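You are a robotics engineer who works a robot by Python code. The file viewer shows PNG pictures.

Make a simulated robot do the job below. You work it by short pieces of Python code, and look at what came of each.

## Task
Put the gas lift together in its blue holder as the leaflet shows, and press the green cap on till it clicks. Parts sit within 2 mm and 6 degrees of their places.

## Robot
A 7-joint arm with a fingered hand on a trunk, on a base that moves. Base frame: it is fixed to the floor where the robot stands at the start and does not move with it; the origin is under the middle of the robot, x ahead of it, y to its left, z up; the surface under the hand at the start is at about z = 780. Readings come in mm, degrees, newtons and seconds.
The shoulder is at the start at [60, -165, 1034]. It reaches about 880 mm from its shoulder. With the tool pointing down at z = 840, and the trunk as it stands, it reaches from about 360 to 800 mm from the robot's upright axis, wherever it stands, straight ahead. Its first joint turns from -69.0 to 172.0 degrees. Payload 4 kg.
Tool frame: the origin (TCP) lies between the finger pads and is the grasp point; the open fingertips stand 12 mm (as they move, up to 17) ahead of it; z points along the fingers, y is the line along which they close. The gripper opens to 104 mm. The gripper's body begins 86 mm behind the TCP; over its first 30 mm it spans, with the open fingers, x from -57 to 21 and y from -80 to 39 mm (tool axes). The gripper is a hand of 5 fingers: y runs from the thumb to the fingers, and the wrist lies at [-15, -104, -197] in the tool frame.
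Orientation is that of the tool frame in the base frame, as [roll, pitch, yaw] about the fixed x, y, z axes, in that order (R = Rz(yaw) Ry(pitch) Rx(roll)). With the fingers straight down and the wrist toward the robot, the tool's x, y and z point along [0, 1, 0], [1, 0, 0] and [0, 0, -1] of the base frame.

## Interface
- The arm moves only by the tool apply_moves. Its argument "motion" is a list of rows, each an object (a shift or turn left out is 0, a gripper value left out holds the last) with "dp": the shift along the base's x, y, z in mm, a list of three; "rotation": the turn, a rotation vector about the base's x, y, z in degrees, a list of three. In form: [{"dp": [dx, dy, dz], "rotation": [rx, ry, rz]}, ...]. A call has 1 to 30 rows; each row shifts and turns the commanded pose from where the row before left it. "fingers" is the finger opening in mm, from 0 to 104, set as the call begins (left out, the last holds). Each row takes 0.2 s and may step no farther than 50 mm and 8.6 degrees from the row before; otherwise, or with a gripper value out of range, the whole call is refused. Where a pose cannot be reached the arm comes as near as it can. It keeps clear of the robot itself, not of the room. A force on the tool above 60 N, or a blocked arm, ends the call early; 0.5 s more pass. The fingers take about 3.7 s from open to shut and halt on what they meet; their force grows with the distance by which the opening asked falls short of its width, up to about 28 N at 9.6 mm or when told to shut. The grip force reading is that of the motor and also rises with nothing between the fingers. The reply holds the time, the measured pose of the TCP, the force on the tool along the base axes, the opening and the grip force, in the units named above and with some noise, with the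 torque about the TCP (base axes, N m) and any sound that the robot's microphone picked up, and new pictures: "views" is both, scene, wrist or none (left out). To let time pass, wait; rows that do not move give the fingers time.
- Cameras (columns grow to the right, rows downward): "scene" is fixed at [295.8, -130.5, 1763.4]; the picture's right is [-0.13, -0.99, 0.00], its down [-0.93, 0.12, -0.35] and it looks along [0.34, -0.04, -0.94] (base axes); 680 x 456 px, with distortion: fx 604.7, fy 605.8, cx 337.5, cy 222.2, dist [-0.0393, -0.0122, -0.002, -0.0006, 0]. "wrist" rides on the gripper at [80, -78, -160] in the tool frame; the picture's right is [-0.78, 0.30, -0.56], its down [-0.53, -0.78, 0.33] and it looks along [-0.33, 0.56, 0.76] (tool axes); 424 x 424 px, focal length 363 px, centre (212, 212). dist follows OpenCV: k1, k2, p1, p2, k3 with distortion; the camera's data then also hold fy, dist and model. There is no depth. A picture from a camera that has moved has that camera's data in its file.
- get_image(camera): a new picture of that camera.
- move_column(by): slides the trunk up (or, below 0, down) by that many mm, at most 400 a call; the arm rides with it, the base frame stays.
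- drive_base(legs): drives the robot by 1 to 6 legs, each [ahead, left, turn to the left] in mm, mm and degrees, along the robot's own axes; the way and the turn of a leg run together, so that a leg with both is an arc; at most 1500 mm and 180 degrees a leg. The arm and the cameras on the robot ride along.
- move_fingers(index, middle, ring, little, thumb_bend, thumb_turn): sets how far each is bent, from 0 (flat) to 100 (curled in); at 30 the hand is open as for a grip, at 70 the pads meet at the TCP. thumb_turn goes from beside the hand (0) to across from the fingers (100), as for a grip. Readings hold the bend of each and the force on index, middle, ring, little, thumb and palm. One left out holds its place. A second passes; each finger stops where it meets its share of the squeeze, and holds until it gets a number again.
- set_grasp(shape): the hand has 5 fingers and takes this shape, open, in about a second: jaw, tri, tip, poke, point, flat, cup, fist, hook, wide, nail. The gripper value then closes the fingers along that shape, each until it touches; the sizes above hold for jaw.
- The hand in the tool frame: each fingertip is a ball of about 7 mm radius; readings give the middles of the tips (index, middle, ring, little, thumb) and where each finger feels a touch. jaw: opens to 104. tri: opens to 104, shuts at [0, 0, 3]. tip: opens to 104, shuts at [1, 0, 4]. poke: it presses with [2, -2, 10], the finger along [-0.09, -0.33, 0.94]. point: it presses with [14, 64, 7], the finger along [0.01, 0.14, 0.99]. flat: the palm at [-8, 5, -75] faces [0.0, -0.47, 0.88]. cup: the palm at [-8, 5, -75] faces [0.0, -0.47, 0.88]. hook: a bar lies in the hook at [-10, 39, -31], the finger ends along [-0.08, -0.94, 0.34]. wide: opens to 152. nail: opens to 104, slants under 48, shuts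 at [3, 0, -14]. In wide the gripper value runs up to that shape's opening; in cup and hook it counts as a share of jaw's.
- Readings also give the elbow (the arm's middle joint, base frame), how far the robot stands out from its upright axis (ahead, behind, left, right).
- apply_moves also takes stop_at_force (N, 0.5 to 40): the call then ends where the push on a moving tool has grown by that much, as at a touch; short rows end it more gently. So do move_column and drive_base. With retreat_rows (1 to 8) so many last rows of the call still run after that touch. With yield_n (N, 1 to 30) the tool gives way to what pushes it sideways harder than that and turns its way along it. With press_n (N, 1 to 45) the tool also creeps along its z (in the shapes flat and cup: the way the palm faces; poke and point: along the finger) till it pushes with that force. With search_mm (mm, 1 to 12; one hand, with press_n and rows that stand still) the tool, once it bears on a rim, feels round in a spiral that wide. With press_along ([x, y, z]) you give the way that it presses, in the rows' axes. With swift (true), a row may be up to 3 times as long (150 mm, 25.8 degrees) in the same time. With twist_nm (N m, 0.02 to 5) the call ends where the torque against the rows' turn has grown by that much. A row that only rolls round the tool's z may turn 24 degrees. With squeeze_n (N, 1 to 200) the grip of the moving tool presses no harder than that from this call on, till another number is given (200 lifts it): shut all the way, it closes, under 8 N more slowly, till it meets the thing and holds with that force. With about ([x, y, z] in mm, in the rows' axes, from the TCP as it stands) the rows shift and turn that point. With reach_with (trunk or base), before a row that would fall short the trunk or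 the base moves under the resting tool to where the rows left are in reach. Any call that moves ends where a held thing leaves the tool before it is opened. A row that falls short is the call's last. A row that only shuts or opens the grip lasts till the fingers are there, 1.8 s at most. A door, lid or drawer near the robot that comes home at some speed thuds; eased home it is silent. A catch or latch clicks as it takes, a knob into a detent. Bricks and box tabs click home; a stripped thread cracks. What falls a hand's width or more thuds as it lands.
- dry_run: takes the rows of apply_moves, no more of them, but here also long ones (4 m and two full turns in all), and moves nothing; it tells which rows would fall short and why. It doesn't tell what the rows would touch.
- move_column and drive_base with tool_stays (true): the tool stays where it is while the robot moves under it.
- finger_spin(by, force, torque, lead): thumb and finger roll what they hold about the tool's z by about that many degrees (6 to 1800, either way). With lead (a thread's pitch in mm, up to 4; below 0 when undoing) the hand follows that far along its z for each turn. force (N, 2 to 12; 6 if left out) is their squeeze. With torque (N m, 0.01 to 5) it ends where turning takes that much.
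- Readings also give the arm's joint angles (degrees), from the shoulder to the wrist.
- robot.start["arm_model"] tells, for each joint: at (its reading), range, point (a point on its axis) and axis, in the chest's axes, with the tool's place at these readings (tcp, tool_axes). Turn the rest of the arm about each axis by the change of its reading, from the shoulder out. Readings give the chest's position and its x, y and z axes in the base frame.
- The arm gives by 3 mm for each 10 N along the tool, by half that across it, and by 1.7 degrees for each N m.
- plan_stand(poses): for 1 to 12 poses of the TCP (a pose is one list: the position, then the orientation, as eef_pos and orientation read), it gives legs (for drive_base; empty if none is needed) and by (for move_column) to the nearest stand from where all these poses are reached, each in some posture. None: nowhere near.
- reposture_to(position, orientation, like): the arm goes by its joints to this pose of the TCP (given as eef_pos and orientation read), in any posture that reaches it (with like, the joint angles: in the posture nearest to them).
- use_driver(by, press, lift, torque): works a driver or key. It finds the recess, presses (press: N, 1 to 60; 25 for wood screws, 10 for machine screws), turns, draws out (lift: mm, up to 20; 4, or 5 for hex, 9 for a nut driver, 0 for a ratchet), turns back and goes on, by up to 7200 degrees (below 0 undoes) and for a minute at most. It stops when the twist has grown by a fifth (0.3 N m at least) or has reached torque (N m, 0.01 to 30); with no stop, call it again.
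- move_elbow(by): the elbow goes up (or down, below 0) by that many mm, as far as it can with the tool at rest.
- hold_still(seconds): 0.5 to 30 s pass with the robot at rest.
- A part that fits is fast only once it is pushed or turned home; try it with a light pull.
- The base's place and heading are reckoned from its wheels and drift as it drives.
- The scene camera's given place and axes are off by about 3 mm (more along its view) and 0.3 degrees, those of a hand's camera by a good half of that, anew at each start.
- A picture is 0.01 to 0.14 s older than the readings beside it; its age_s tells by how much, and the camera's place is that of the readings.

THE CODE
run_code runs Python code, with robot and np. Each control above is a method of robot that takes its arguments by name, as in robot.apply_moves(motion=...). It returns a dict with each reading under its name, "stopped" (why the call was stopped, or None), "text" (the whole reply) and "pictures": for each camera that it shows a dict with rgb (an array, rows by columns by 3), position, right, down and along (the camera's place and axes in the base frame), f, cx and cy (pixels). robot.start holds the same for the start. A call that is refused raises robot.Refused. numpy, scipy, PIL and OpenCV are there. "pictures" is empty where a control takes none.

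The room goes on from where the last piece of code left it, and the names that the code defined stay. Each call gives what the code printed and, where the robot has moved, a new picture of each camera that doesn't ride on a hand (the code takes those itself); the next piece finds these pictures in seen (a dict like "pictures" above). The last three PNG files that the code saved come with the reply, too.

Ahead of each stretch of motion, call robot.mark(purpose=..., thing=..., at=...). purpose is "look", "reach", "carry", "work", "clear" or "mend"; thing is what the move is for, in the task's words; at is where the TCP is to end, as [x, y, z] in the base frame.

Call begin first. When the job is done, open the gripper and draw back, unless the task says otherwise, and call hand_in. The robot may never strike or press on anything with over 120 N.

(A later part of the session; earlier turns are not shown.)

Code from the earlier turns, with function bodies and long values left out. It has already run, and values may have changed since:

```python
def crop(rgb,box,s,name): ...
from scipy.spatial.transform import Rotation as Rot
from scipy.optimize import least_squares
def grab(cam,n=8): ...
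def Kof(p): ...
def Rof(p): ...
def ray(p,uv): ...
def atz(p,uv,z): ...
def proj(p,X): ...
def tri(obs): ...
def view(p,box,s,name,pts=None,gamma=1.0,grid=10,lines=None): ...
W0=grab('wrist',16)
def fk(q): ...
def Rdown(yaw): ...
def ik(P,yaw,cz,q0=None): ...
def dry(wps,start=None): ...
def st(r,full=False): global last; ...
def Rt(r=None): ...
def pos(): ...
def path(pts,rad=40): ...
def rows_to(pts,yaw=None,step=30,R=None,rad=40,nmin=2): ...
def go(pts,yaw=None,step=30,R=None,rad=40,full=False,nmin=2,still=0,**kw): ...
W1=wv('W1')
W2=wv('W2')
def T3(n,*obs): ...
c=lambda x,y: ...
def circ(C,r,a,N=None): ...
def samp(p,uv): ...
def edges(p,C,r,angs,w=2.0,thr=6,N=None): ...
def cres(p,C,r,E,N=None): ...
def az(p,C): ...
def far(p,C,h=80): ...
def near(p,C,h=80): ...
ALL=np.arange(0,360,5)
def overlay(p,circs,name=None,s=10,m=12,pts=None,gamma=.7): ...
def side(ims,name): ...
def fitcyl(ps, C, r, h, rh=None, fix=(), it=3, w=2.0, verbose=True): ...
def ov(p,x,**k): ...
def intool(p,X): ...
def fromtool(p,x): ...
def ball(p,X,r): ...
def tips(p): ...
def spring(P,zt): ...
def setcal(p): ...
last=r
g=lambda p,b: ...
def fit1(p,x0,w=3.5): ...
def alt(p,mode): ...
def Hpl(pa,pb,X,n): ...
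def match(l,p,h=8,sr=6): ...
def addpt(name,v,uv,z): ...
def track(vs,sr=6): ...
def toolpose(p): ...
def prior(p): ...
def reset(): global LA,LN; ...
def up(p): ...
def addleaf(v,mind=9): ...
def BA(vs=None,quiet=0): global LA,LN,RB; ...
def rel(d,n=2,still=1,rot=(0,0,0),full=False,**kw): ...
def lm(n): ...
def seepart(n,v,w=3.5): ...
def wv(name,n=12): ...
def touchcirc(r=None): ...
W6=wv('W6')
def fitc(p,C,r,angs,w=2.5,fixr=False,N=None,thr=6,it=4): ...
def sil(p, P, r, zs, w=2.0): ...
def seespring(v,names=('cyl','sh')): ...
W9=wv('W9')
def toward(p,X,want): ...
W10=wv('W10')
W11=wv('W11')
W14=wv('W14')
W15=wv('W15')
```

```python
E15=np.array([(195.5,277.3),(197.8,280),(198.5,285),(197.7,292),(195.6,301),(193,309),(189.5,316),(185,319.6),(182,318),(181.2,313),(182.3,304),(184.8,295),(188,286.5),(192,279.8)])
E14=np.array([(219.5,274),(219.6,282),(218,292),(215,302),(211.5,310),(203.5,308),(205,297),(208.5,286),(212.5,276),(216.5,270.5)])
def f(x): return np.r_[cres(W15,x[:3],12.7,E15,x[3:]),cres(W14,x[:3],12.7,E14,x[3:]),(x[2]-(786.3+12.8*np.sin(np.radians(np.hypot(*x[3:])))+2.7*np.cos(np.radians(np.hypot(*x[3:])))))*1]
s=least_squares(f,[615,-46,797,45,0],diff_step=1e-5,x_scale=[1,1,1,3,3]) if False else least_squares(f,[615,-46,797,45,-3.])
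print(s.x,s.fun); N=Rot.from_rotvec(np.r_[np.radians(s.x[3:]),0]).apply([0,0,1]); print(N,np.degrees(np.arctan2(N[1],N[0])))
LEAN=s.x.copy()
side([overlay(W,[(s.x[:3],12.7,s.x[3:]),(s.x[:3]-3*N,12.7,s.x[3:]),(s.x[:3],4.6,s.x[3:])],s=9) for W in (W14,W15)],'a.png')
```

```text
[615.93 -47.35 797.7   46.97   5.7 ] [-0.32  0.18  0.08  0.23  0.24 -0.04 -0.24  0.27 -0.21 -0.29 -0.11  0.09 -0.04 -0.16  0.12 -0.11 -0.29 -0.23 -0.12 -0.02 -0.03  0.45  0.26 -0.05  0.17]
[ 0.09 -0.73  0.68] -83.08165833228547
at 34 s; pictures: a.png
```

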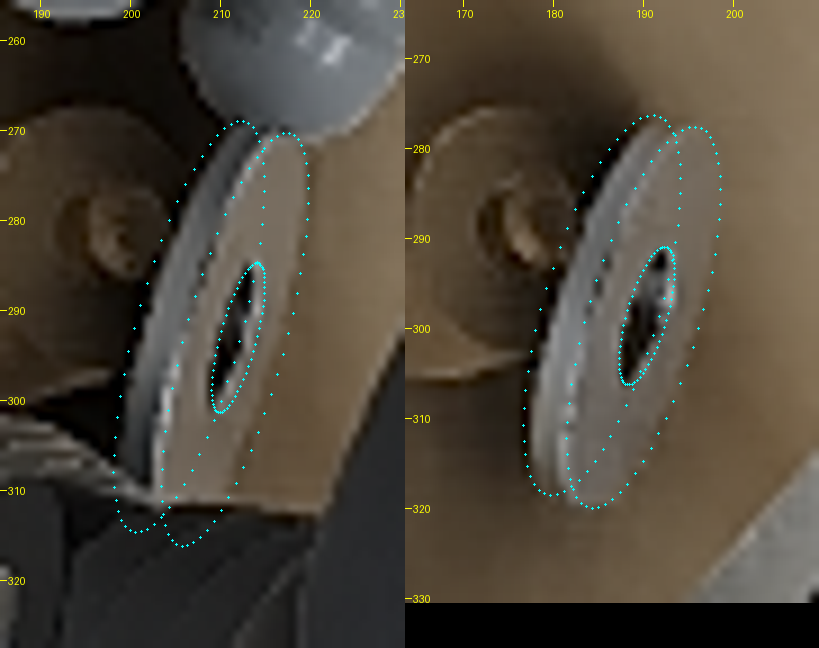

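```python
robot.mark(purpose='mend',thing='first washer',at=[616,-48,795])
t,R=toolpose(W15)
rel([616-t[0],-48-t[1],-2],n=9,still=3,fingers=38,full=True)
W16=wv('W16')
view(W16,(140,180,300,380),5.5,'a.png',gamma=.6,pts=tips(W16))
```

```text
time: 37.7
eef_pos: [616.5, -45.5, 822.6]
orientation: [-179.9, 0.0, 100.0]
force: [-0.1, 0.0, 0.4]
mean force: [0.28, 0.05, 0.19]
moment: [-0.02, 0.01, 0.0]
finger_gap: 37.0
finger_force: 0.0
shape: nail
bend: [66.0, 93.0, 95.0, 96.0, 45.0, 100.0]
finger forces: [0.1, 0.0, 0.0, 0.0, 0.0, 0.1]
fingertips: [[2.7, 26.1, -14.1], [-9.5, -4.4, -46.0], [-24.2, -6.9, -54.7], [-37.3, -8.2, -61.6], [1.6, -27.4, -14.2]]
joint angles: [66.9, 31.6, -61.0, 98.4, 44.8, -82.8, 45.9]
elbow: [337.2, -328.5, 926.2]
joints allow a turn about the tool's z of: [140.0, -140.0]
trunk travel left (down, up): [-530.0, 380.0]
robot x, y, heading: [2.2, -0.6, 0.1]
stands out: [681.0, 240.0, 240.0, 408.0]
chest position: [3.1, -1.6, 1035.5]
chest axes: [[1.0, 0.0, -0.003], [0.0, 1.0, 0.0021], [0.003, -0.0021, 1.0]]
W16 tool by cam [617.87 -48.   822.56] [180.     0.18 100.05]
at 38 s; pictures: scene, a.png
```

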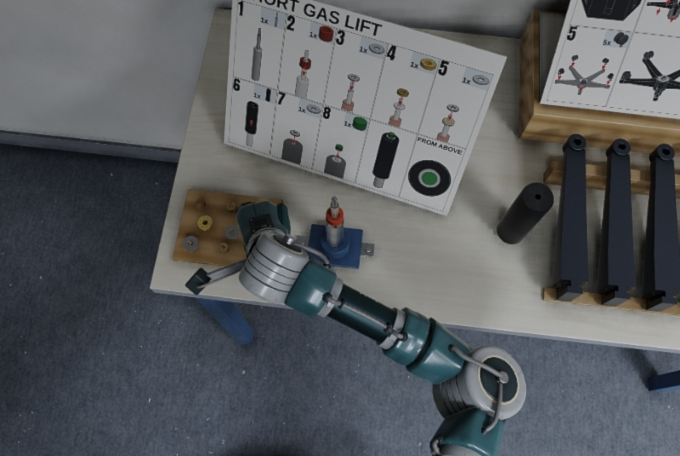

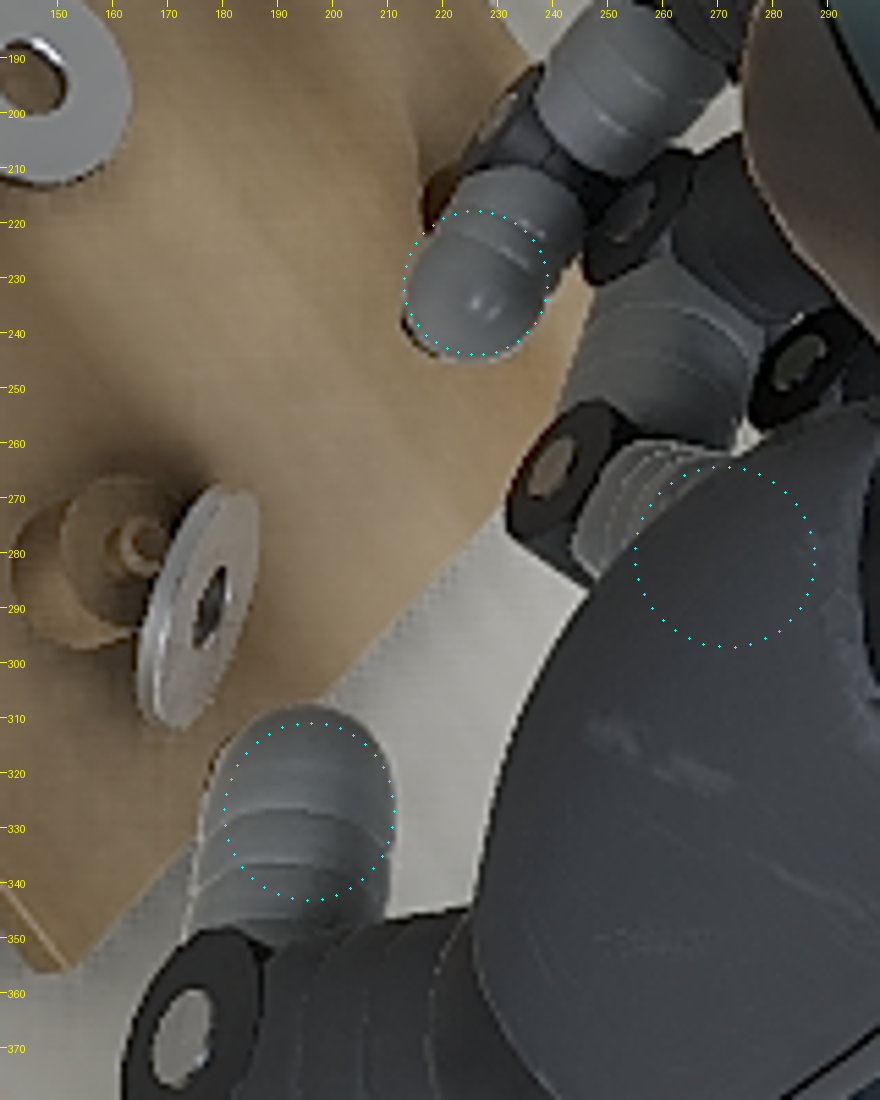

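```python
def loc(v,parts=('wf','bear','w1'),w=5):
    import io,contextlib
    b=io.StringIO()
    with contextlib.redirect_stdout(b):
        track([v]); [seepart(n,v,w) for n in parts]; BA(quiet=1)
        if parts: [seepart(n,v,2) for n in parts]; BA(quiet=1)
    L=b.getvalue().splitlines(); print(L[0],L[-3],L[-2])
loc('W16')
CAL=np.array([.3,.35,1.1])
LC0=LEAN[:3]-1.45*N
d=toward(W16,LC0,np.array([2.3,-.6,-14.1])+CAL); print(d)
rel(d,n=4,rot=(0,0,-4),stop_at_force=2.5,still=2)
W17=wv('W17'); loc('W17'); print(intool(W17,LC0)-CAL,last['fingertips'])
view(W17,(150,200,280,370),6,'a.png',gamma=.6,pts=np.vstack([tips(W17),proj(W17,circ(LEAN[:3],12.7,ALL,LEAN[3:]))]))
```

```text
{'W16': 10} W16 [-1.41  0.72 -0.26  0.01 -0.02 -0.03] tool-eef [ 0.07 -1.74 -0.26] mount [-0.03  0.1   0.06] res px 0.021 0.12
[ -0.05  -1.61 -38.61]
t 39.9 pos [615.6, -48.1, 785.3] ori [179.8, 0.4, 96.2] F [-0.1, 0.6, -0.1] gap 37.0 ff [0.0, 0.0, 0.0, 0.1, 0.0, 0.0] stop None
   > mean force: [0.29, 0.32, -0.07]
   > joints allow a turn about the tool's z of: [140.0, -140.0]
W17 tool by cam [615.8  -48.24 783.81] [179.88   0.46  96.06]
{'W17': 7} W17 [ 0.24 -0.61  0.15  0.03  0.03  0.05] tool-eef [ 0.51 -0.68 -1.34] mount [-0.04  0.07  0.08] res px 0.021 0.12
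[  2.11  -0.35 -13.88] [[2.7, 26.1, -14.1], [-9.5, -4.4, -46.0], [-24.2, -6.9, -54.7], [-37.3, -8.2, -61.6], [1.6, -27.4, -14.2]]
at 40 s; pictures: scene, a.png
```

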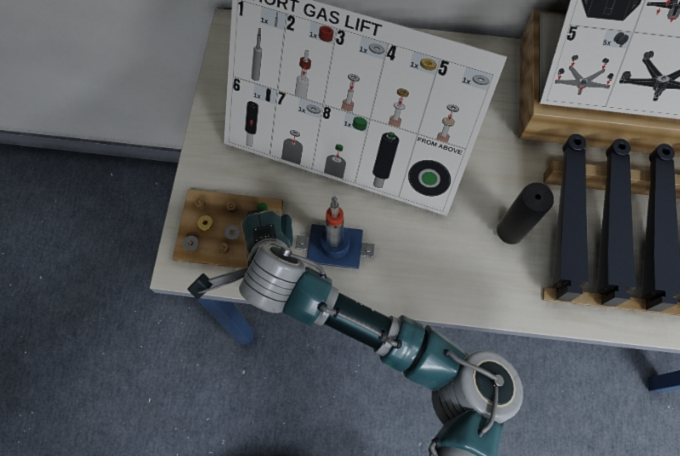

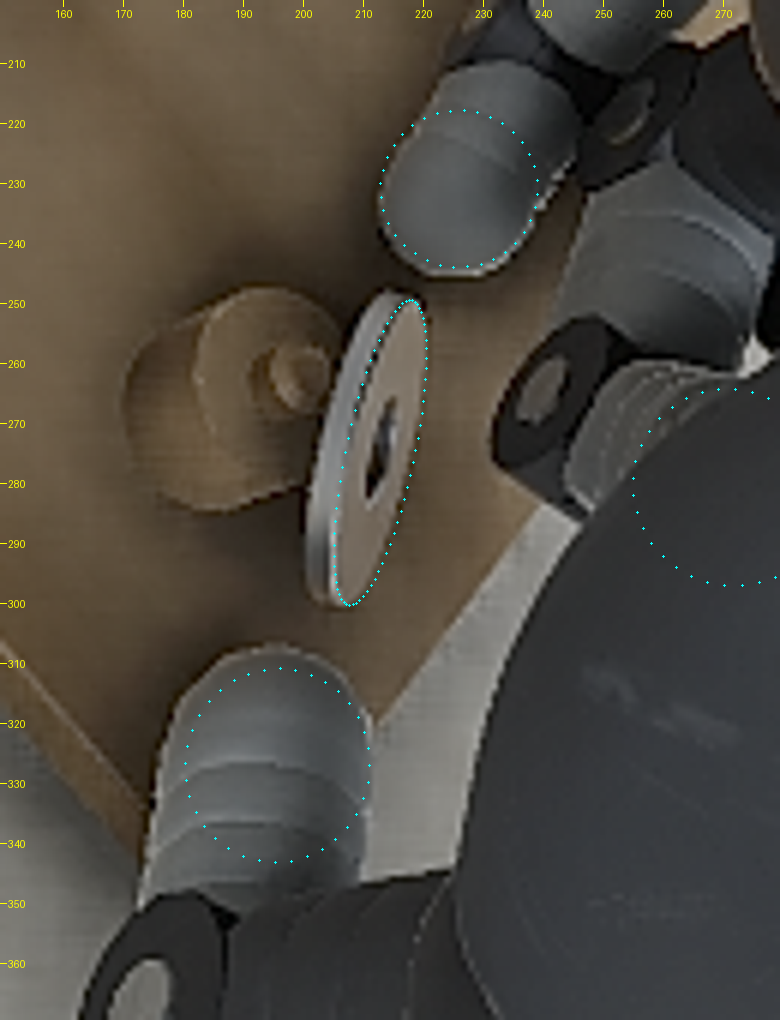

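```python
st(robot.apply_moves(motion=[{'dp':[0,0,0]}]*6,fingers=22,squeeze_n=3),True)
W18=wv('W18')
view(W18,(150,200,280,370),6,'a.png',gamma=.6,pts=np.vstack([tips(W18),proj(W17,circ(LEAN[:3],12.7,ALL,LEAN[3:]))]))
```

```text
time: 42.2
eef_pos: [615.6, -48.1, 785.3]
orientation: [179.8, 0.4, 96.2]
force: [0.0, 0.1, 0.3]
mean force: [-0.04, 0.06, 0.05]
moment: [0.0, 0.0, 0.01]
finger_gap: 22.3
finger_force: 0.7
shape: nail
bend: [72.0, 95.0, 96.0, 97.0, 50.0, 100.0]
finger forces: [1.1, 0.0, 0.1, 0.0, 1.0, 0.0]
fingertips: [[3.2, 17.2, -13.6], [-9.5, -4.1, -49.8], [-24.6, -5.6, -56.8], [-36.2, -7.5, -64.1], [2.6, -21.4, -14.8]]
touch: [[2.3, 11.1, -13.5], -, -, -, [2.2, -14.5, -15.5]]
joint angles: [64.1, 31.6, -63.7, 98.2, 39.9, -81.1, 51.2]
elbow: [332.9, -329.9, 911.9]
joints allow a turn about the tool's z of: [140.0, -140.0]
trunk travel left (down, up): [-530.0, 380.0]
robot x, y, heading: [2.2, -0.6, 0.1]
stands out: [674.0, 240.0, 240.0, 406.0]
chest position: [2.8, -1.5, 1034.2]
chest axes: [[1.0, 0.0, -0.0029], [0.0, 1.0, 0.0021], [0.0029, -0.0021, 1.0]]
W18 tool by cam [615.73 -48.12 783.82] [179.9    0.41  96.06]
at 42 s; pictures: scene, a.png
```

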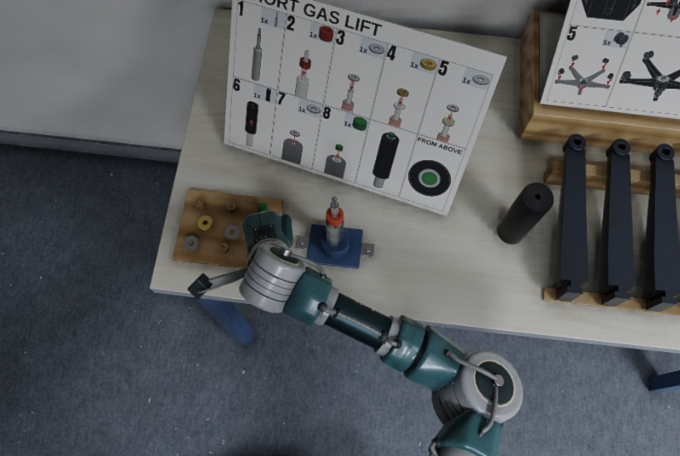

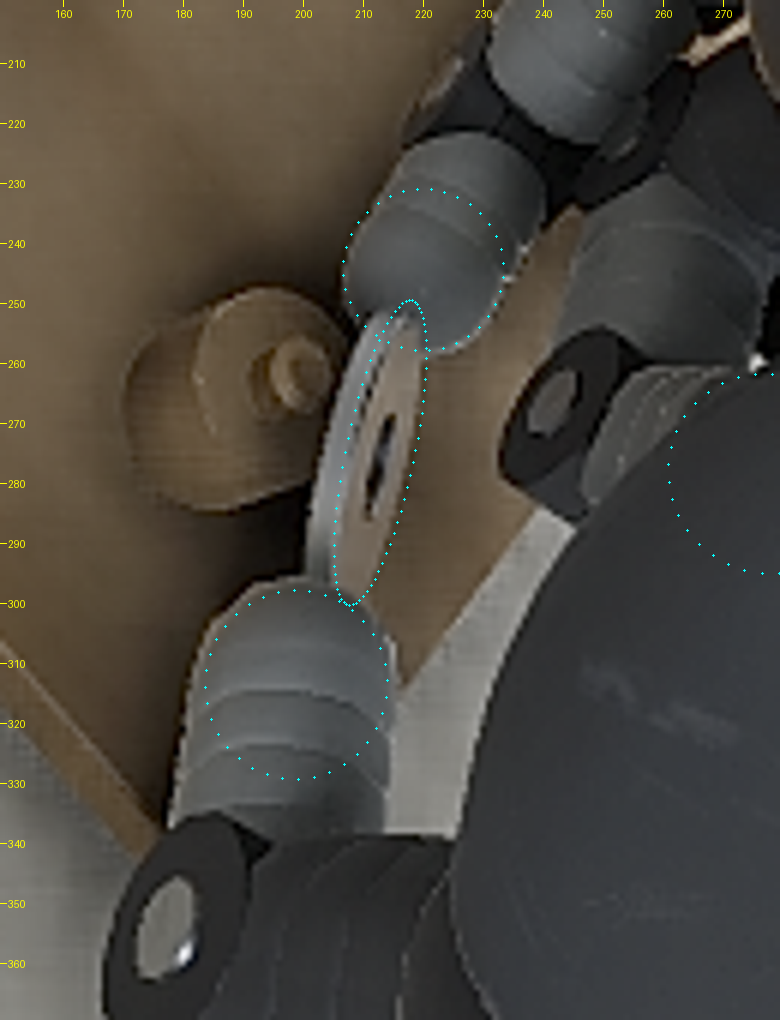

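```python
robot.mark(purpose='mend',thing='first washer',at=[654,-50,783])
rows=[{'dp':[0,-1,3]},{'dp':[0,-1,7]},{'dp':[1,-1,6]},{'dp':[6,0,3],'rotation':[0,0,2]},{'dp':[11,0,0],'rotation':[0,0,4]},{'dp':[11,0.4,0],'rotation':[0,0,4]},{'dp':[7.3,1,-2],'rotation':[0,0,3.5]},{'dp':[2,0,-5],'rotation':[0,0,1.5]},{'dp':[0,0,-5]},{'dp':[0,0,-4]},{'dp':[0,0,-2]},{'dp':[0,0,-1.5]},{'dp':[0,0,-1]},{'dp':[0,0,0]}]
st(robot.apply_moves(motion=rows,stop_at_force=2.5),True)
W19=wv('W19')
view(W19,(100,180,300,390),5,'a.png',gamma=.6,pts=tips(W19))
```

```text
time: 45.8
eef_pos: [656.1, -49.5, 790.8]
orientation: [179.9, 0.2, 110.9]
force: [-0.6, -0.6, 0.6]
moment: [-0.02, -0.05, 0.01]
finger_gap: 22.3
finger_force: 1.3
shape: nail
bend: [72.0, 94.0, 96.0, 97.0, 50.0, 100.0]
finger forces: [1.0, 0.3, 0.0, 0.0, 1.1, 0.1]
fingertips: [[3.2, 17.2, -13.6], [-9.2, -3.7, -48.9], [-24.6, -5.6, -56.8], [-36.1, -8.3, -63.4], [2.6, -21.4, -14.8]]
touch: [[2.2, 11.9, -13.4], [-11.3, 30.5, -22.5], -, -, [1.4, -13.7, -15.4]]
joint angles: [66.1, 30.4, -61.6, 87.2, 50.3, -70.9, 28.9]
elbow: [338.1, -319.6, 922.4]
joints allow a turn about the tool's z of: [130.0, -100.0]
trunk travel left (down, up): [-529.0, 381.0]
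robot x, y, heading: [2.2, -0.6, 0.1]
stands out: [712.0, 240.0, 240.0, 404.0]
chest position: [2.9, -1.6, 1034.2]
chest axes: [[1.0, 0.0, -0.003], [0.0, 1.0, 0.0021], [0.003, -0.0021, 1.0]]
stopped in row 12: the force on the tool changed by as much as was asked; the commanded pose now lies on the row's line, as far along as the tool got
W19 tool by cam [654.31 -49.36 791.26] [179.71   0.23 110.86]
at 46 s; pictures: scene, a.png
```

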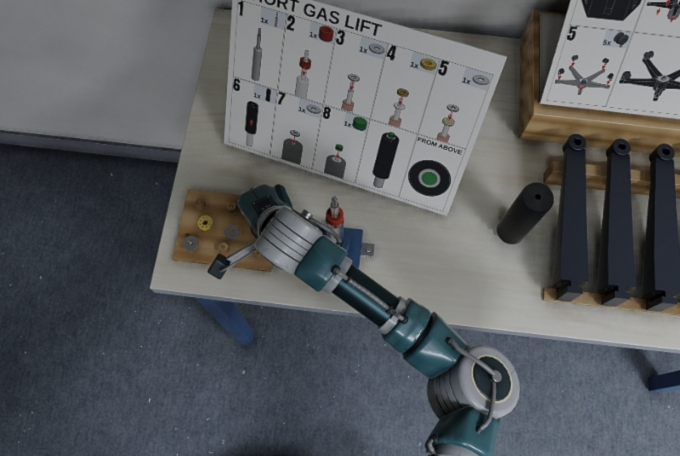

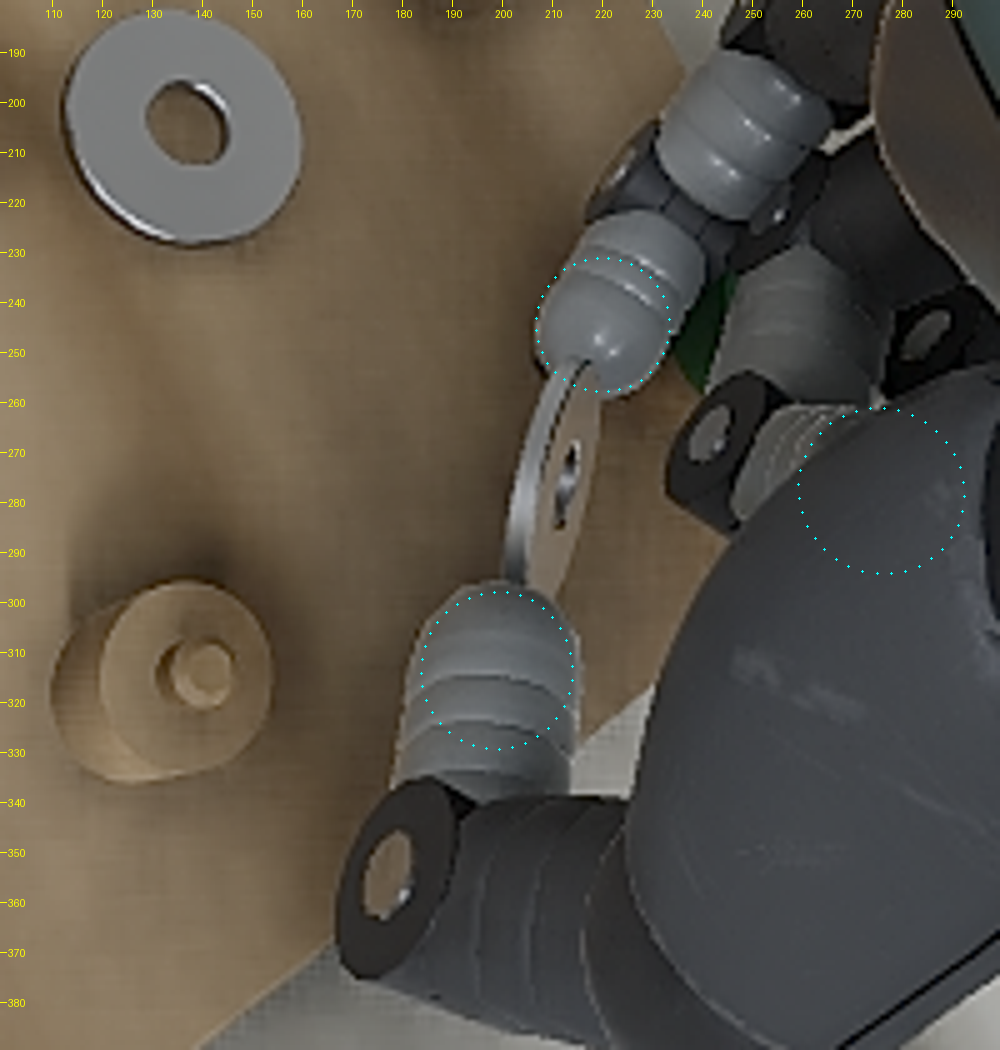

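```python
pe=T3('peg',(W17,(199.6,262)),(W15,(178.3,288)),(W16,(166.3,278.3)),(W9,(181,286.3)),(W10,(198.8,283)),(W2,(104,398.5)))
a=fitc(W17,np.r_[614.5,-36.2,798],8,near(W17,pe,100)); print(a[0],a[1],a[3])
PO2=a[0]
loc('W19',parts=('wf','bear'))
t,R=toolpose(W19); R2=Rdown(100)
tgt=PO2-R2@np.array([2.4,-1.05,-11.7])+[0,0,13]; off=pos()-t; print(t,tgt,off)
robot.mark(purpose='mend',thing='first washer',at=[616,-37,787])
go([pos()+[0,0,13],tgt+off+[0,0,5],tgt+off],yaw=100,step=10,rad=10,still=2)
W20=wv('W20'); loc('W20'); print(intool(W20,PO2)-CAL)
view(W20,(100,180,300,390),5,'a.png',gamma=.6,pts=proj(W20,circ(PO2,8,ALL)))
```

```text
peg [614.78 -36.22 801.43] [ 0.17  0.07  0.49 -0.17 -0.58  0.19  0.09  0.94  0.13 -0.73 -0.24 -0.31]
[615.09 -36.49 798.  ] 8.216333255003784 0.18541431405476247
{'W19': 3} W19 [ 0.96 -0.73 -0.68 -0.05 -0.    0.03] tool-eef [-1.07 -0.67 -0.34] mount [-0.06  0.04  0.11] res px 0.021 0.12
[655.03 -50.17 790.46] [616.54 -38.67 799.3 ] [1.07 0.67 0.34]
t 48.2 pos [616.3, -38.5, 800.7] ori [-179.7, -0.1, 100.3] F [0.2, 0.4, 0.2] gap 22.3 ff [1.2, 0.0, 0.0, 0.0, 1.1, 0.0] stop None
   > mean force: [-0.23, -0.06, -0.28]
   > touch: [[2.3, 11.7, -14.1], -, -, -, [1.9, -14.8, -15.0]]
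   > joints allow a turn about the tool's z of: [140.0, -140.0]
W20 tool by cam [615.2  -38.84 799.62] [-179.7     0.02  100.35]
{'W20': 8} W20 [ 0.62 -0.13 -0.19 -0.02  0.01  0.07] tool-eef [-0.57 -0.5  -1.31] mount [-0.07  0.03  0.11] res px 0.021 0.12
[ 2.29 -0.52  0.29]
at 48 s; pictures: scene, a.png
```

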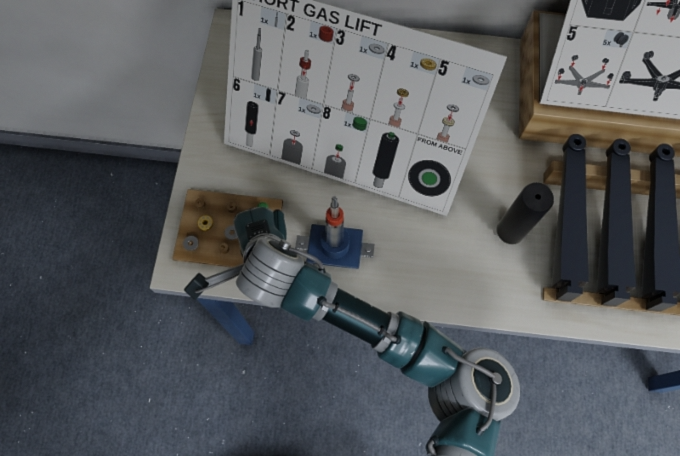

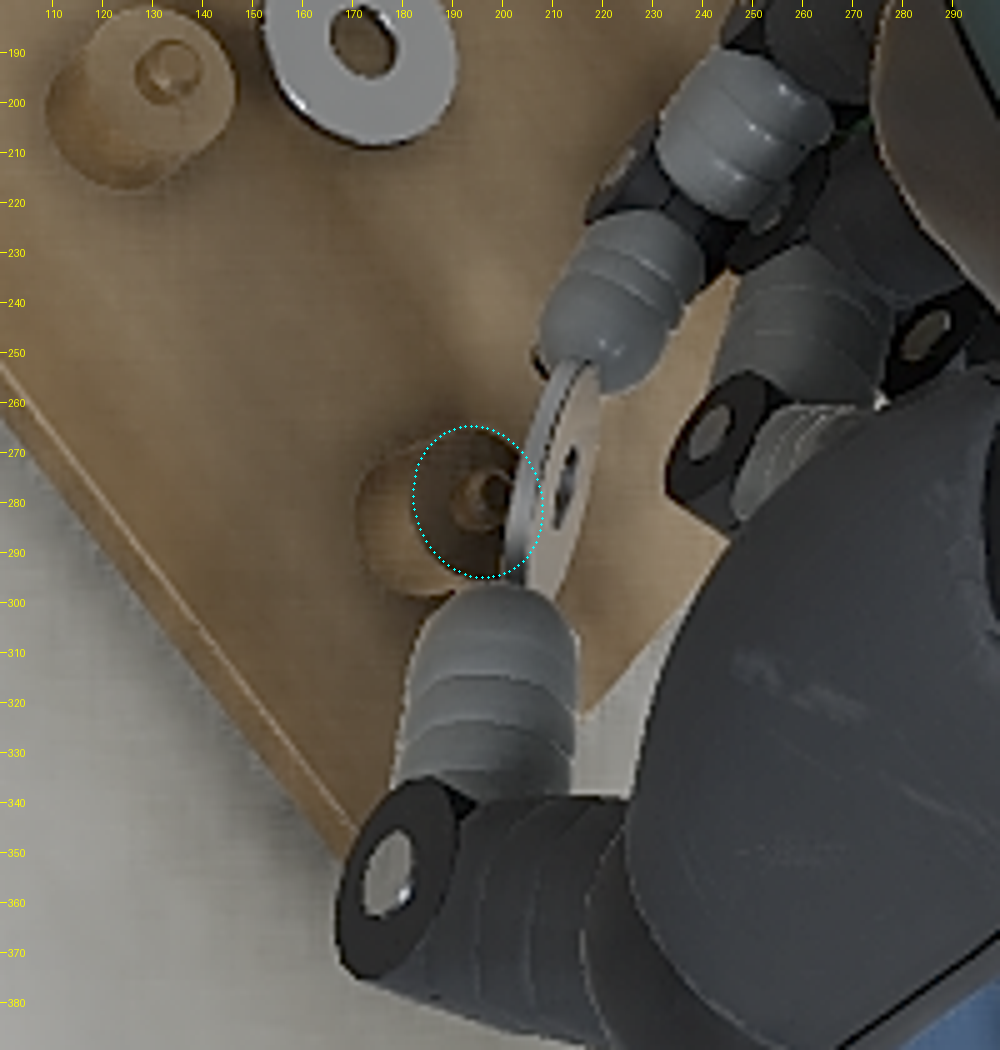

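```python
d=toward(W20,PO2,np.array([2.1,-1.45,-9.5])+CAL); print(d)
rel(d,n=5,still=1,stop_at_force=2)
W21=wv('W21'); loc('W21'); print(intool(W21,PO2)-CAL)
view(W21,(160,220,260,340),8,'a.png',gamma=.6,pts=proj(W21,circ(PO2,8,ALL)))
```

```text
[ 0.83  0.34 -9.8 ]
t 49.8 pos [617.2, -38.1, 789.1] ori [179.9, 0.0, 99.9] F [0.1, 0.4, 0.7] gap 22.3 ff [1.1, 0.0, 0.1, 0.0, 1.0, 0.0] stop None
   > touch: [[2.0, 11.2, -14.9], -, -, -, [2.5, -13.9, -14.9]]
   > joints allow a turn about the tool's z of: [140.0, -140.0]
W21 tool by cam [617.07 -39.82 787.34] [179.8    0.05  99.82]
{'W21': 5} W21 [-0.06  1.13  1.34  0.03 -0.01  0.03] tool-eef [-0.07 -0.54 -0.38] mount [-0.06  0.05  0.08] res px 0.022 0.12
[  2.17  -1.96 -10.39]
at 50 s; pictures: scene, a.png
```

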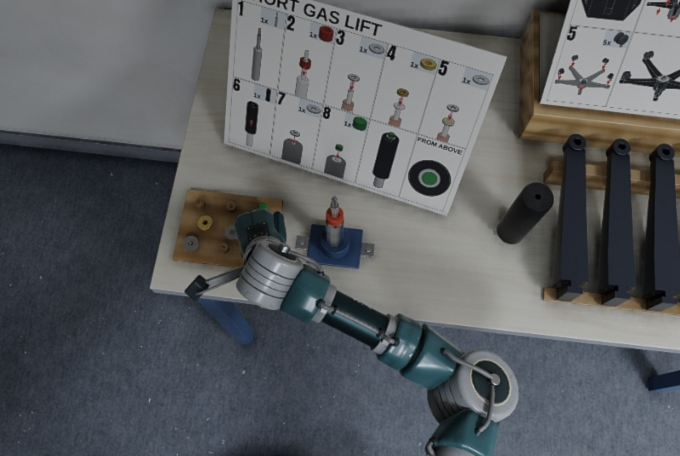

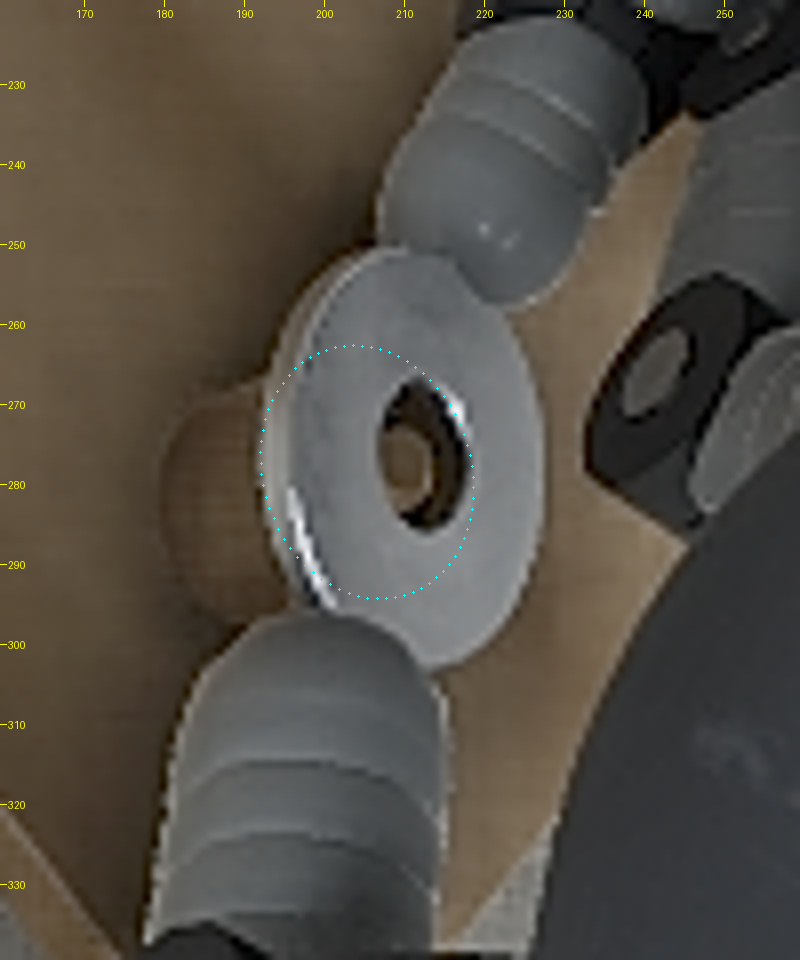

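```python
def fitw(p,c_tool,N=(0.1,0.1),r=12.9,h=2.2,rh=4.6,zs=0.7,w=2.5,name='a.png',skip=(25,30),ns=30,dz=.3):
    t,R=toolpose(p); C0=t+R@np.array(c_tool); x=np.r_[C0,N]; ay=np.degrees(np.arctan2(R[1,1],R[0,1]))
    th=fromtool(p,p['st']['fingertips'][4]); tu=proj(p,th)[0]; iu=proj(p,fromtool(p,p['st']['fingertips'][0]))[0]
    def ok(a,C,N): 
        d=(a-ay+180)%360-180; q=proj(p,circ(C,r,a,N)); return a[(abs(d)>skip[0])&(np.linalg.norm(q-tu,axis=1)>20)]
    nv=lambda N:Rot.from_rotvec(np.r_[np.radians(N),0]).apply([0,0,1])
    for k in range(5):
        ww=w if k==0 else 1.2; C=x[:3];n=nv(x[3:])
        E=[edges(p,C-dz*n,r,ok(far(p,C,85),C,x[3:]),ww,N=x[3:]),edges(p,C-(dz+h)*n,r,ok(near(p,C,85),C,x[3:]),ww,N=x[3:]),edges(p,C,rh,near(p,C,130),ww,N=x[3:])]
        def f(y):
            y=y+x; n=nv(y[3:]); return np.r_[cres(p,y[:3]-dz*n,r,E[0],y[3:]),cres(p,y[:3]-(dz+h)*n,r,E[1],y[3:]),cres(p,y[:3],rh,E[2],y[3:]),np.full(9,(y[2]-C0[2])/zs*.2),y[3:]/ns*.2]
        s=least_squares(lambda y:f(y-1),np.ones(5),loss='soft_l1',f_scale=.25,diff_step=1e-3); x=x+s.x-1
    n=nv(x[3:]); print('top',x[:3],'in tool',intool(p,x[:3]),'normal in tool deg',np.degrees(np.arcsin((n@R)[:2])),'res',np.median(abs(s.fun)).round(2))
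    overlay(p,[(x[:3]-dz*n,r,x[3:]),(x[:3]-(dz+h)*n,r,x[3:]),(x[:3],rh,x[3:])],name,s=10,pts=np.vstack(E))
    return x
x=fitw(W21,[2,-1.1,-14.8],N=(15,2))
```

```text
top [615.46 -37.17 803.19] in tool [  1.73  -1.34 -14.47] normal in tool deg [-19.36   1.29] res 0.12
at 50 s; pictures: a.png
```

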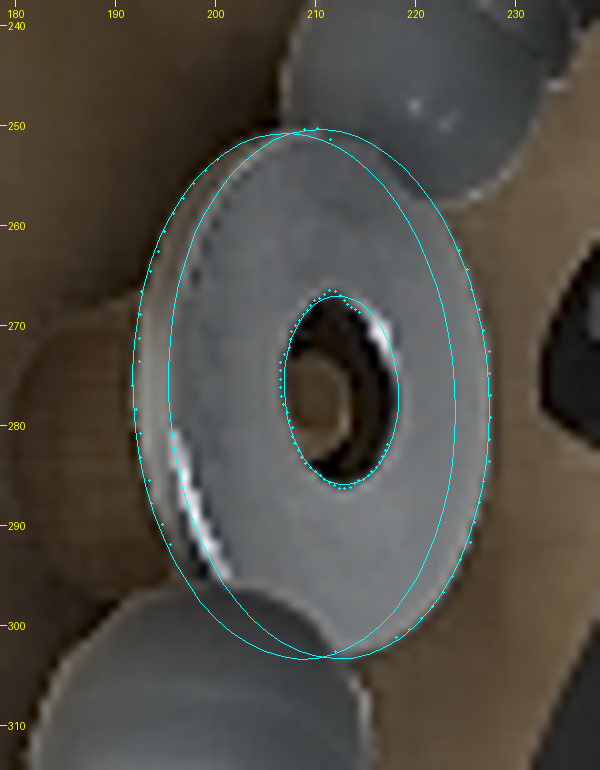

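```python
rel([-.3,0,-2.2],n=2,still=1,stop_at_force=2)
W22=wv('W22'); loc('W22'); print(intool(W22,PO2)-CAL)
x=fitw(W22,[2.2,-1.3,-14.6],N=(4,1),w=3)
```

```text
t 50.6 pos [617.0, -39.4, 786.6] ori [179.9, 0.0, 99.9] F [-0.5, 0.2, 0.7] gap 22.3 ff [1.1, 0.0, 0.0, 0.0, 1.0, 0.0] stop None
   > touch: [[2.7, 11.0, -13.5], -, -, -, [1.2, -13.8, -14.4]]
   > joints allow a turn about the tool's z of: [140.0, -140.0]
W22 tool by cam [617.02 -39.25 786.53] [179.79   0.04  99.84]
{'W22': 6} W22 [-0.04 -0.05  0.08  0.01 -0.03  0.  ] tool-eef [-0.05  0.21 -0.04] mount [-0.06  0.05  0.08] res px 0.023 0.12
[  2.68  -1.68 -12.55]
top [616.66 -37.91 799.91] in tool [  1.3   -0.03 -13.35] normal in tool deg [-5.43  4.15] res 0.34
at 51 s; pictures: scene, a.png
```

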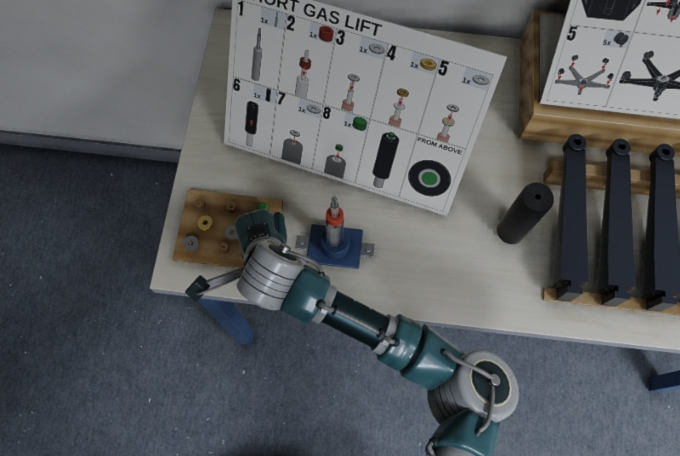

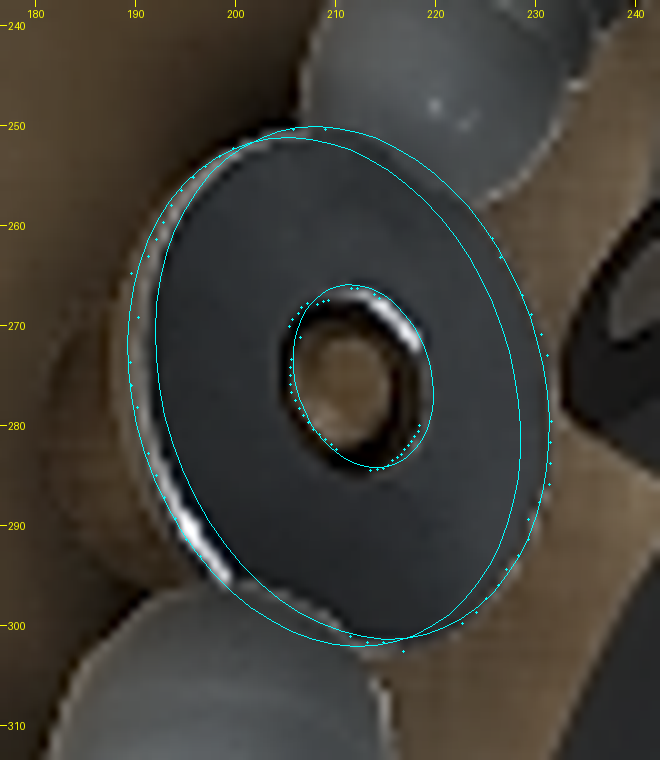

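```python
PIN=lambda: np.r_[lm('sh')['X'][:2],lm('sh')['X'][2]+25]
robot.mark(purpose='carry',thing='first washer',at=[614,-171,957])
tgt=PIN()-Rdown(100)@np.array([2.3,-1.3,-11.6])+[0,0,14]+[.4,1.5,0]; print(tgt)
p0=pos()
go([p0+[0,0,70],[615,-75,1020],[tgt[0],tgt[1],1025],tgt],yaw=100,step=25,rad=35,still=2)
W23=wv('W23'); track(['W23']); BA(quiet=1); seespring('W23',['sh']); BA(quiet=1)
x=fitw(W23,[2.2,-1.3,-14.6],N=(2,1),w=2); print(PIN())
view(W23,(110,225,250,335),8,'b.png',gamma=.7,pts=proj(W23,circ(PIN(),2.5,ALL[::3])))
```

```text
[ 614.53 -170.84  995.89]
t 54.7 pos [614.2, -169.5, 996.0] ori [-179.7, -0.2, 100.1] F [-0.2, 0.1, 0.4] gap 22.3 ff [1.0, 0.0, 0.1, 0.0, 1.1, 0.0] stop None
   > mean force: [-0.15, -0.12, -0.22]
   > touch: [[2.1, 11.1, -14.0], -, -, -, [1.9, -13.8, -15.4]]
   > joints allow a turn about the tool's z of: [130.0, -100.0]
W23 tool by cam [ 615.31 -170.66  996.74] [-179.69   -0.17   99.95]
{'W23': 66}
W23 [-0.19 -0.42  0.18 -0.07 -0.03  0.03] tool-eef [ 0.65 -1.69  0.82]
mount [-0.07  0.05  0.07] res px 0.021 0.11
{'p1': [657.6, -134.8, 780.0], 'p2': [589.9, -118.1, 778.9], 'p3': [568.5, -204.6, 780.6], 't1': [639.8, -108.0, 778.7], 't2': [614.8, -103.0, 784.5], 't3': [584.6, -229.2, 782.8], 'bc2': [708.5, -89.2, 781.6], 'red': [700.2, -1.1, 815.3], 'wf': [655.9, 1.9, 789.3], 'bear': [678.2, 46.0, 792.3], 'w2': [614.4, -36.2, 800.9], 'cyl': [612.3, -170.1, 913.4], 'sh': [612.5, -170.3, 968.4], 'w1': [641.1, 70.2, 801.2]}
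sh [ 612.56 -170.57  968.43] 5.74 0.1
W23 [-0.27 -0.23  0.08 -0.08  0.    0.03] tool-eef [ 0.59 -1.58  0.77]
mount [-0.07  0.05  0.07] res px 0.021 0.12
{'p1': [657.6, -134.8, 780.0], 'p2': [589.9, -118.1, 778.9], 'p3': [568.5, -204.6, 780.6], 't1': [639.8, -108.0, 778.7], 't2': [614.8, -103.0, 784.6], 't3': [584.6, -229.2, 782.8], 'bc2': [708.5, -89.2, 781.6], 'red': [700.3, -1.1, 815.3], 'wf': [655.9, 1.9, 789.3], 'bear': [678.2, 46.0, 792.3], 'w2': [614.4, -36.2, 800.9], 'cyl': [612.2, -170.1, 913.5], 'sh': [612.4, -170.3, 968.6], 'w1': [641.1, 70.2, 801.2]}
top [ 613.88 -170.44 1011.24] in tool [  0.83  -0.89 -14.46] normal in tool deg [-9.68 -9.34] res 0.33
[ 612.42 -170.32  993.57]
at 55 s; pictures: scene, a.png, b.png
```

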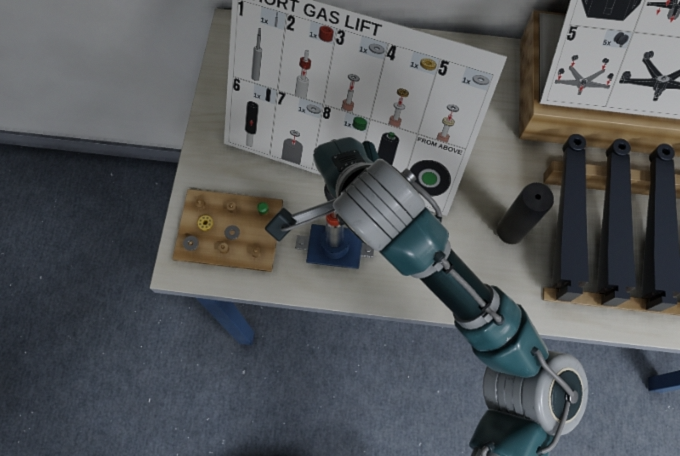

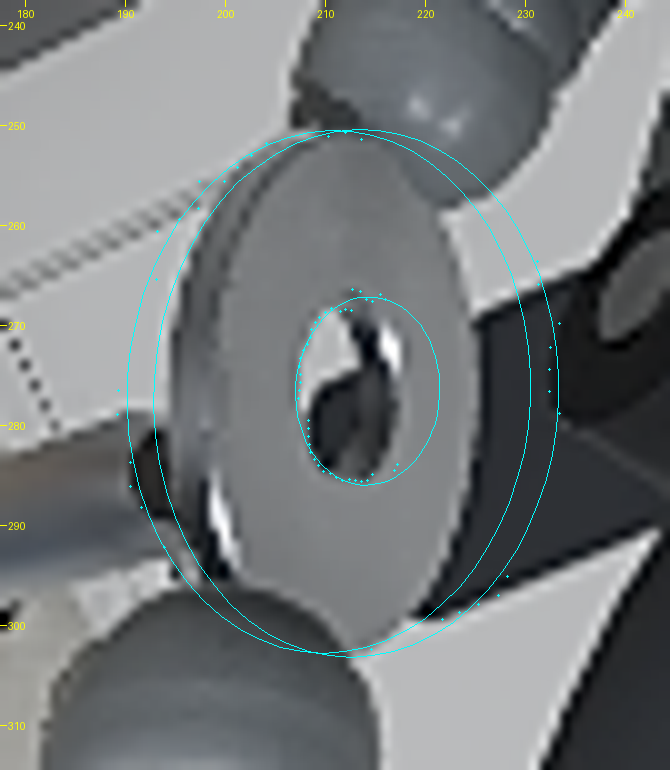

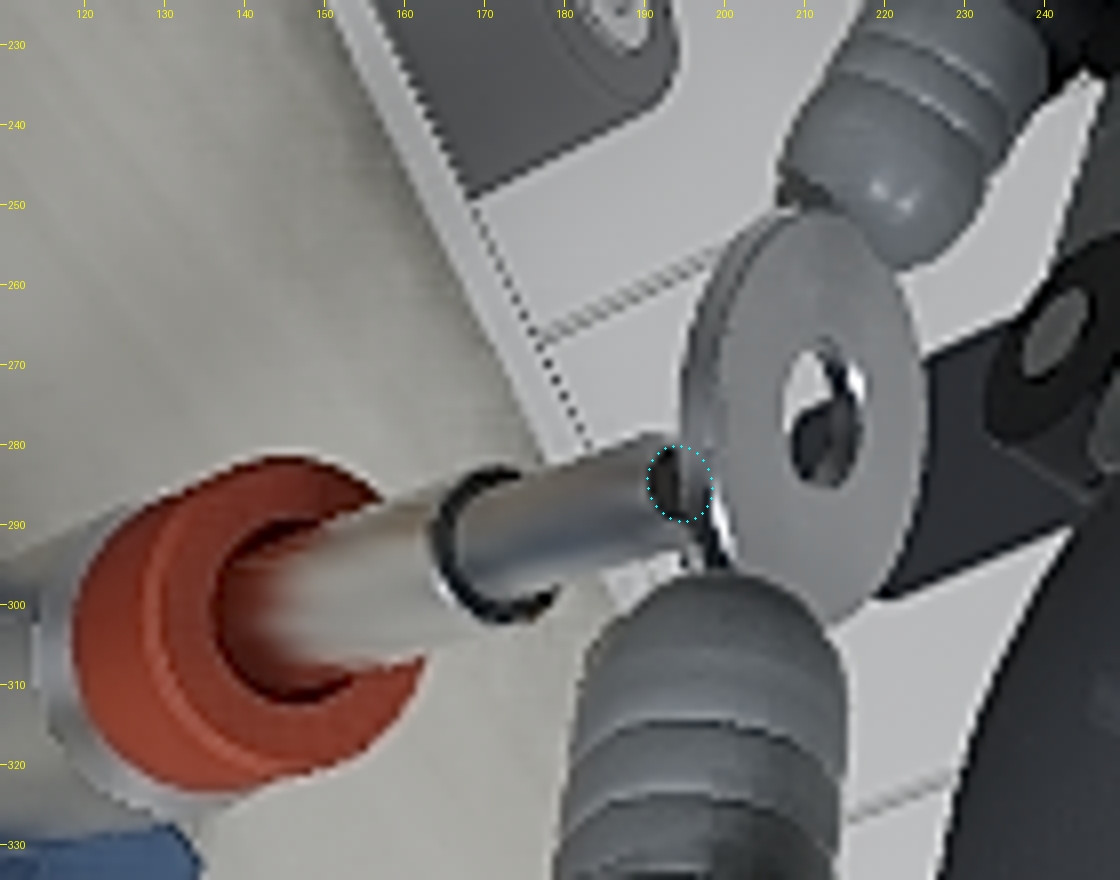

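```python
x=fitw(W23,[1.7,-1.3,-14.5],N=(26,4),w=2)
nv=lambda N:Rot.from_rotvec(np.r_[np.radians(N),0]).apply([0,0,1])
mid=x[:3]-1.4*nv(x[3:]); d=PIN()+[0,0,3.5]-mid; print(mid,intool(W23,mid),d)
if np.linalg.norm(d[:2])<3:
    rel(d,n=4,still=2,stop_at_force=2)
    W24=wv('W24')
    def locp(v,names=('sh',)):
        import io,contextlib
        b=io.StringIO()
        with contextlib.redirect_stdout(b):
            track([v]); BA(quiet=1); seespring(v,names); BA(quiet=1)
        L=b.getvalue().splitlines(); print(L[0],L[-4][:60],L[-3],L[-2])
    locp('W24')
    x=fitw(W24,[1.7,-1.3,-14.5],N=(26,4),w=2); mid=x[:3]-1.4*nv(x[3:]); print('pin - hole',PIN()-mid)
    view(W24,(130,225,250,335),8,'b.png',gamma=.7,pts=proj(W24,circ(PIN(),2.5,ALL[::3])))
```

```text
top [ 613.53 -169.89 1010.86] in tool [  1.43  -1.13 -14.08] normal in tool deg [-26.78   1.15] res 0.21
[ 613.39 -169.27 1009.61] [  2.06  -1.16 -12.83] [ -0.96  -1.04 -12.54]
t 56.1 pos [614.5, -171.0, 983.8] ori [-179.7, -0.2, 100.1] F [0.6, -0.5, 0.1] gap 22.3 ff [1.1, 0.0, 0.1, 0.0, 1.2, 0.0] stop None
   > mean force: [-0.04, 0.15, -0.1]
   > touch: [[2.5, 11.1, -13.3], -, -, -, [2.5, -14.7, -14.5]]
   > joints allow a turn about the tool's z of: [130.0, -100.0]
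W24 tool by cam [ 613.16 -172.62  984.53] [-179.71   -0.13   99.91]
{'W24': 62} sh [ 612.2  -170.31  968.6 ] 5.62 0.19 W24 [ 0.66  0.3  -0.26 -0.05 -0.06  0.  ] tool-eef [-0.91 -1.29  0.34] mount [-0.08  0.06  0.08] res px 0.022 0.12
top [ 612.44 -171.26  997.86] in tool [  1.25  -1.04 -13.71] normal in tool deg [-26.77   1.02] res 0.23
pin - hole [ 0.05  0.25 -3.03]
at 56 s; pictures: scene, a.png, b.png
```

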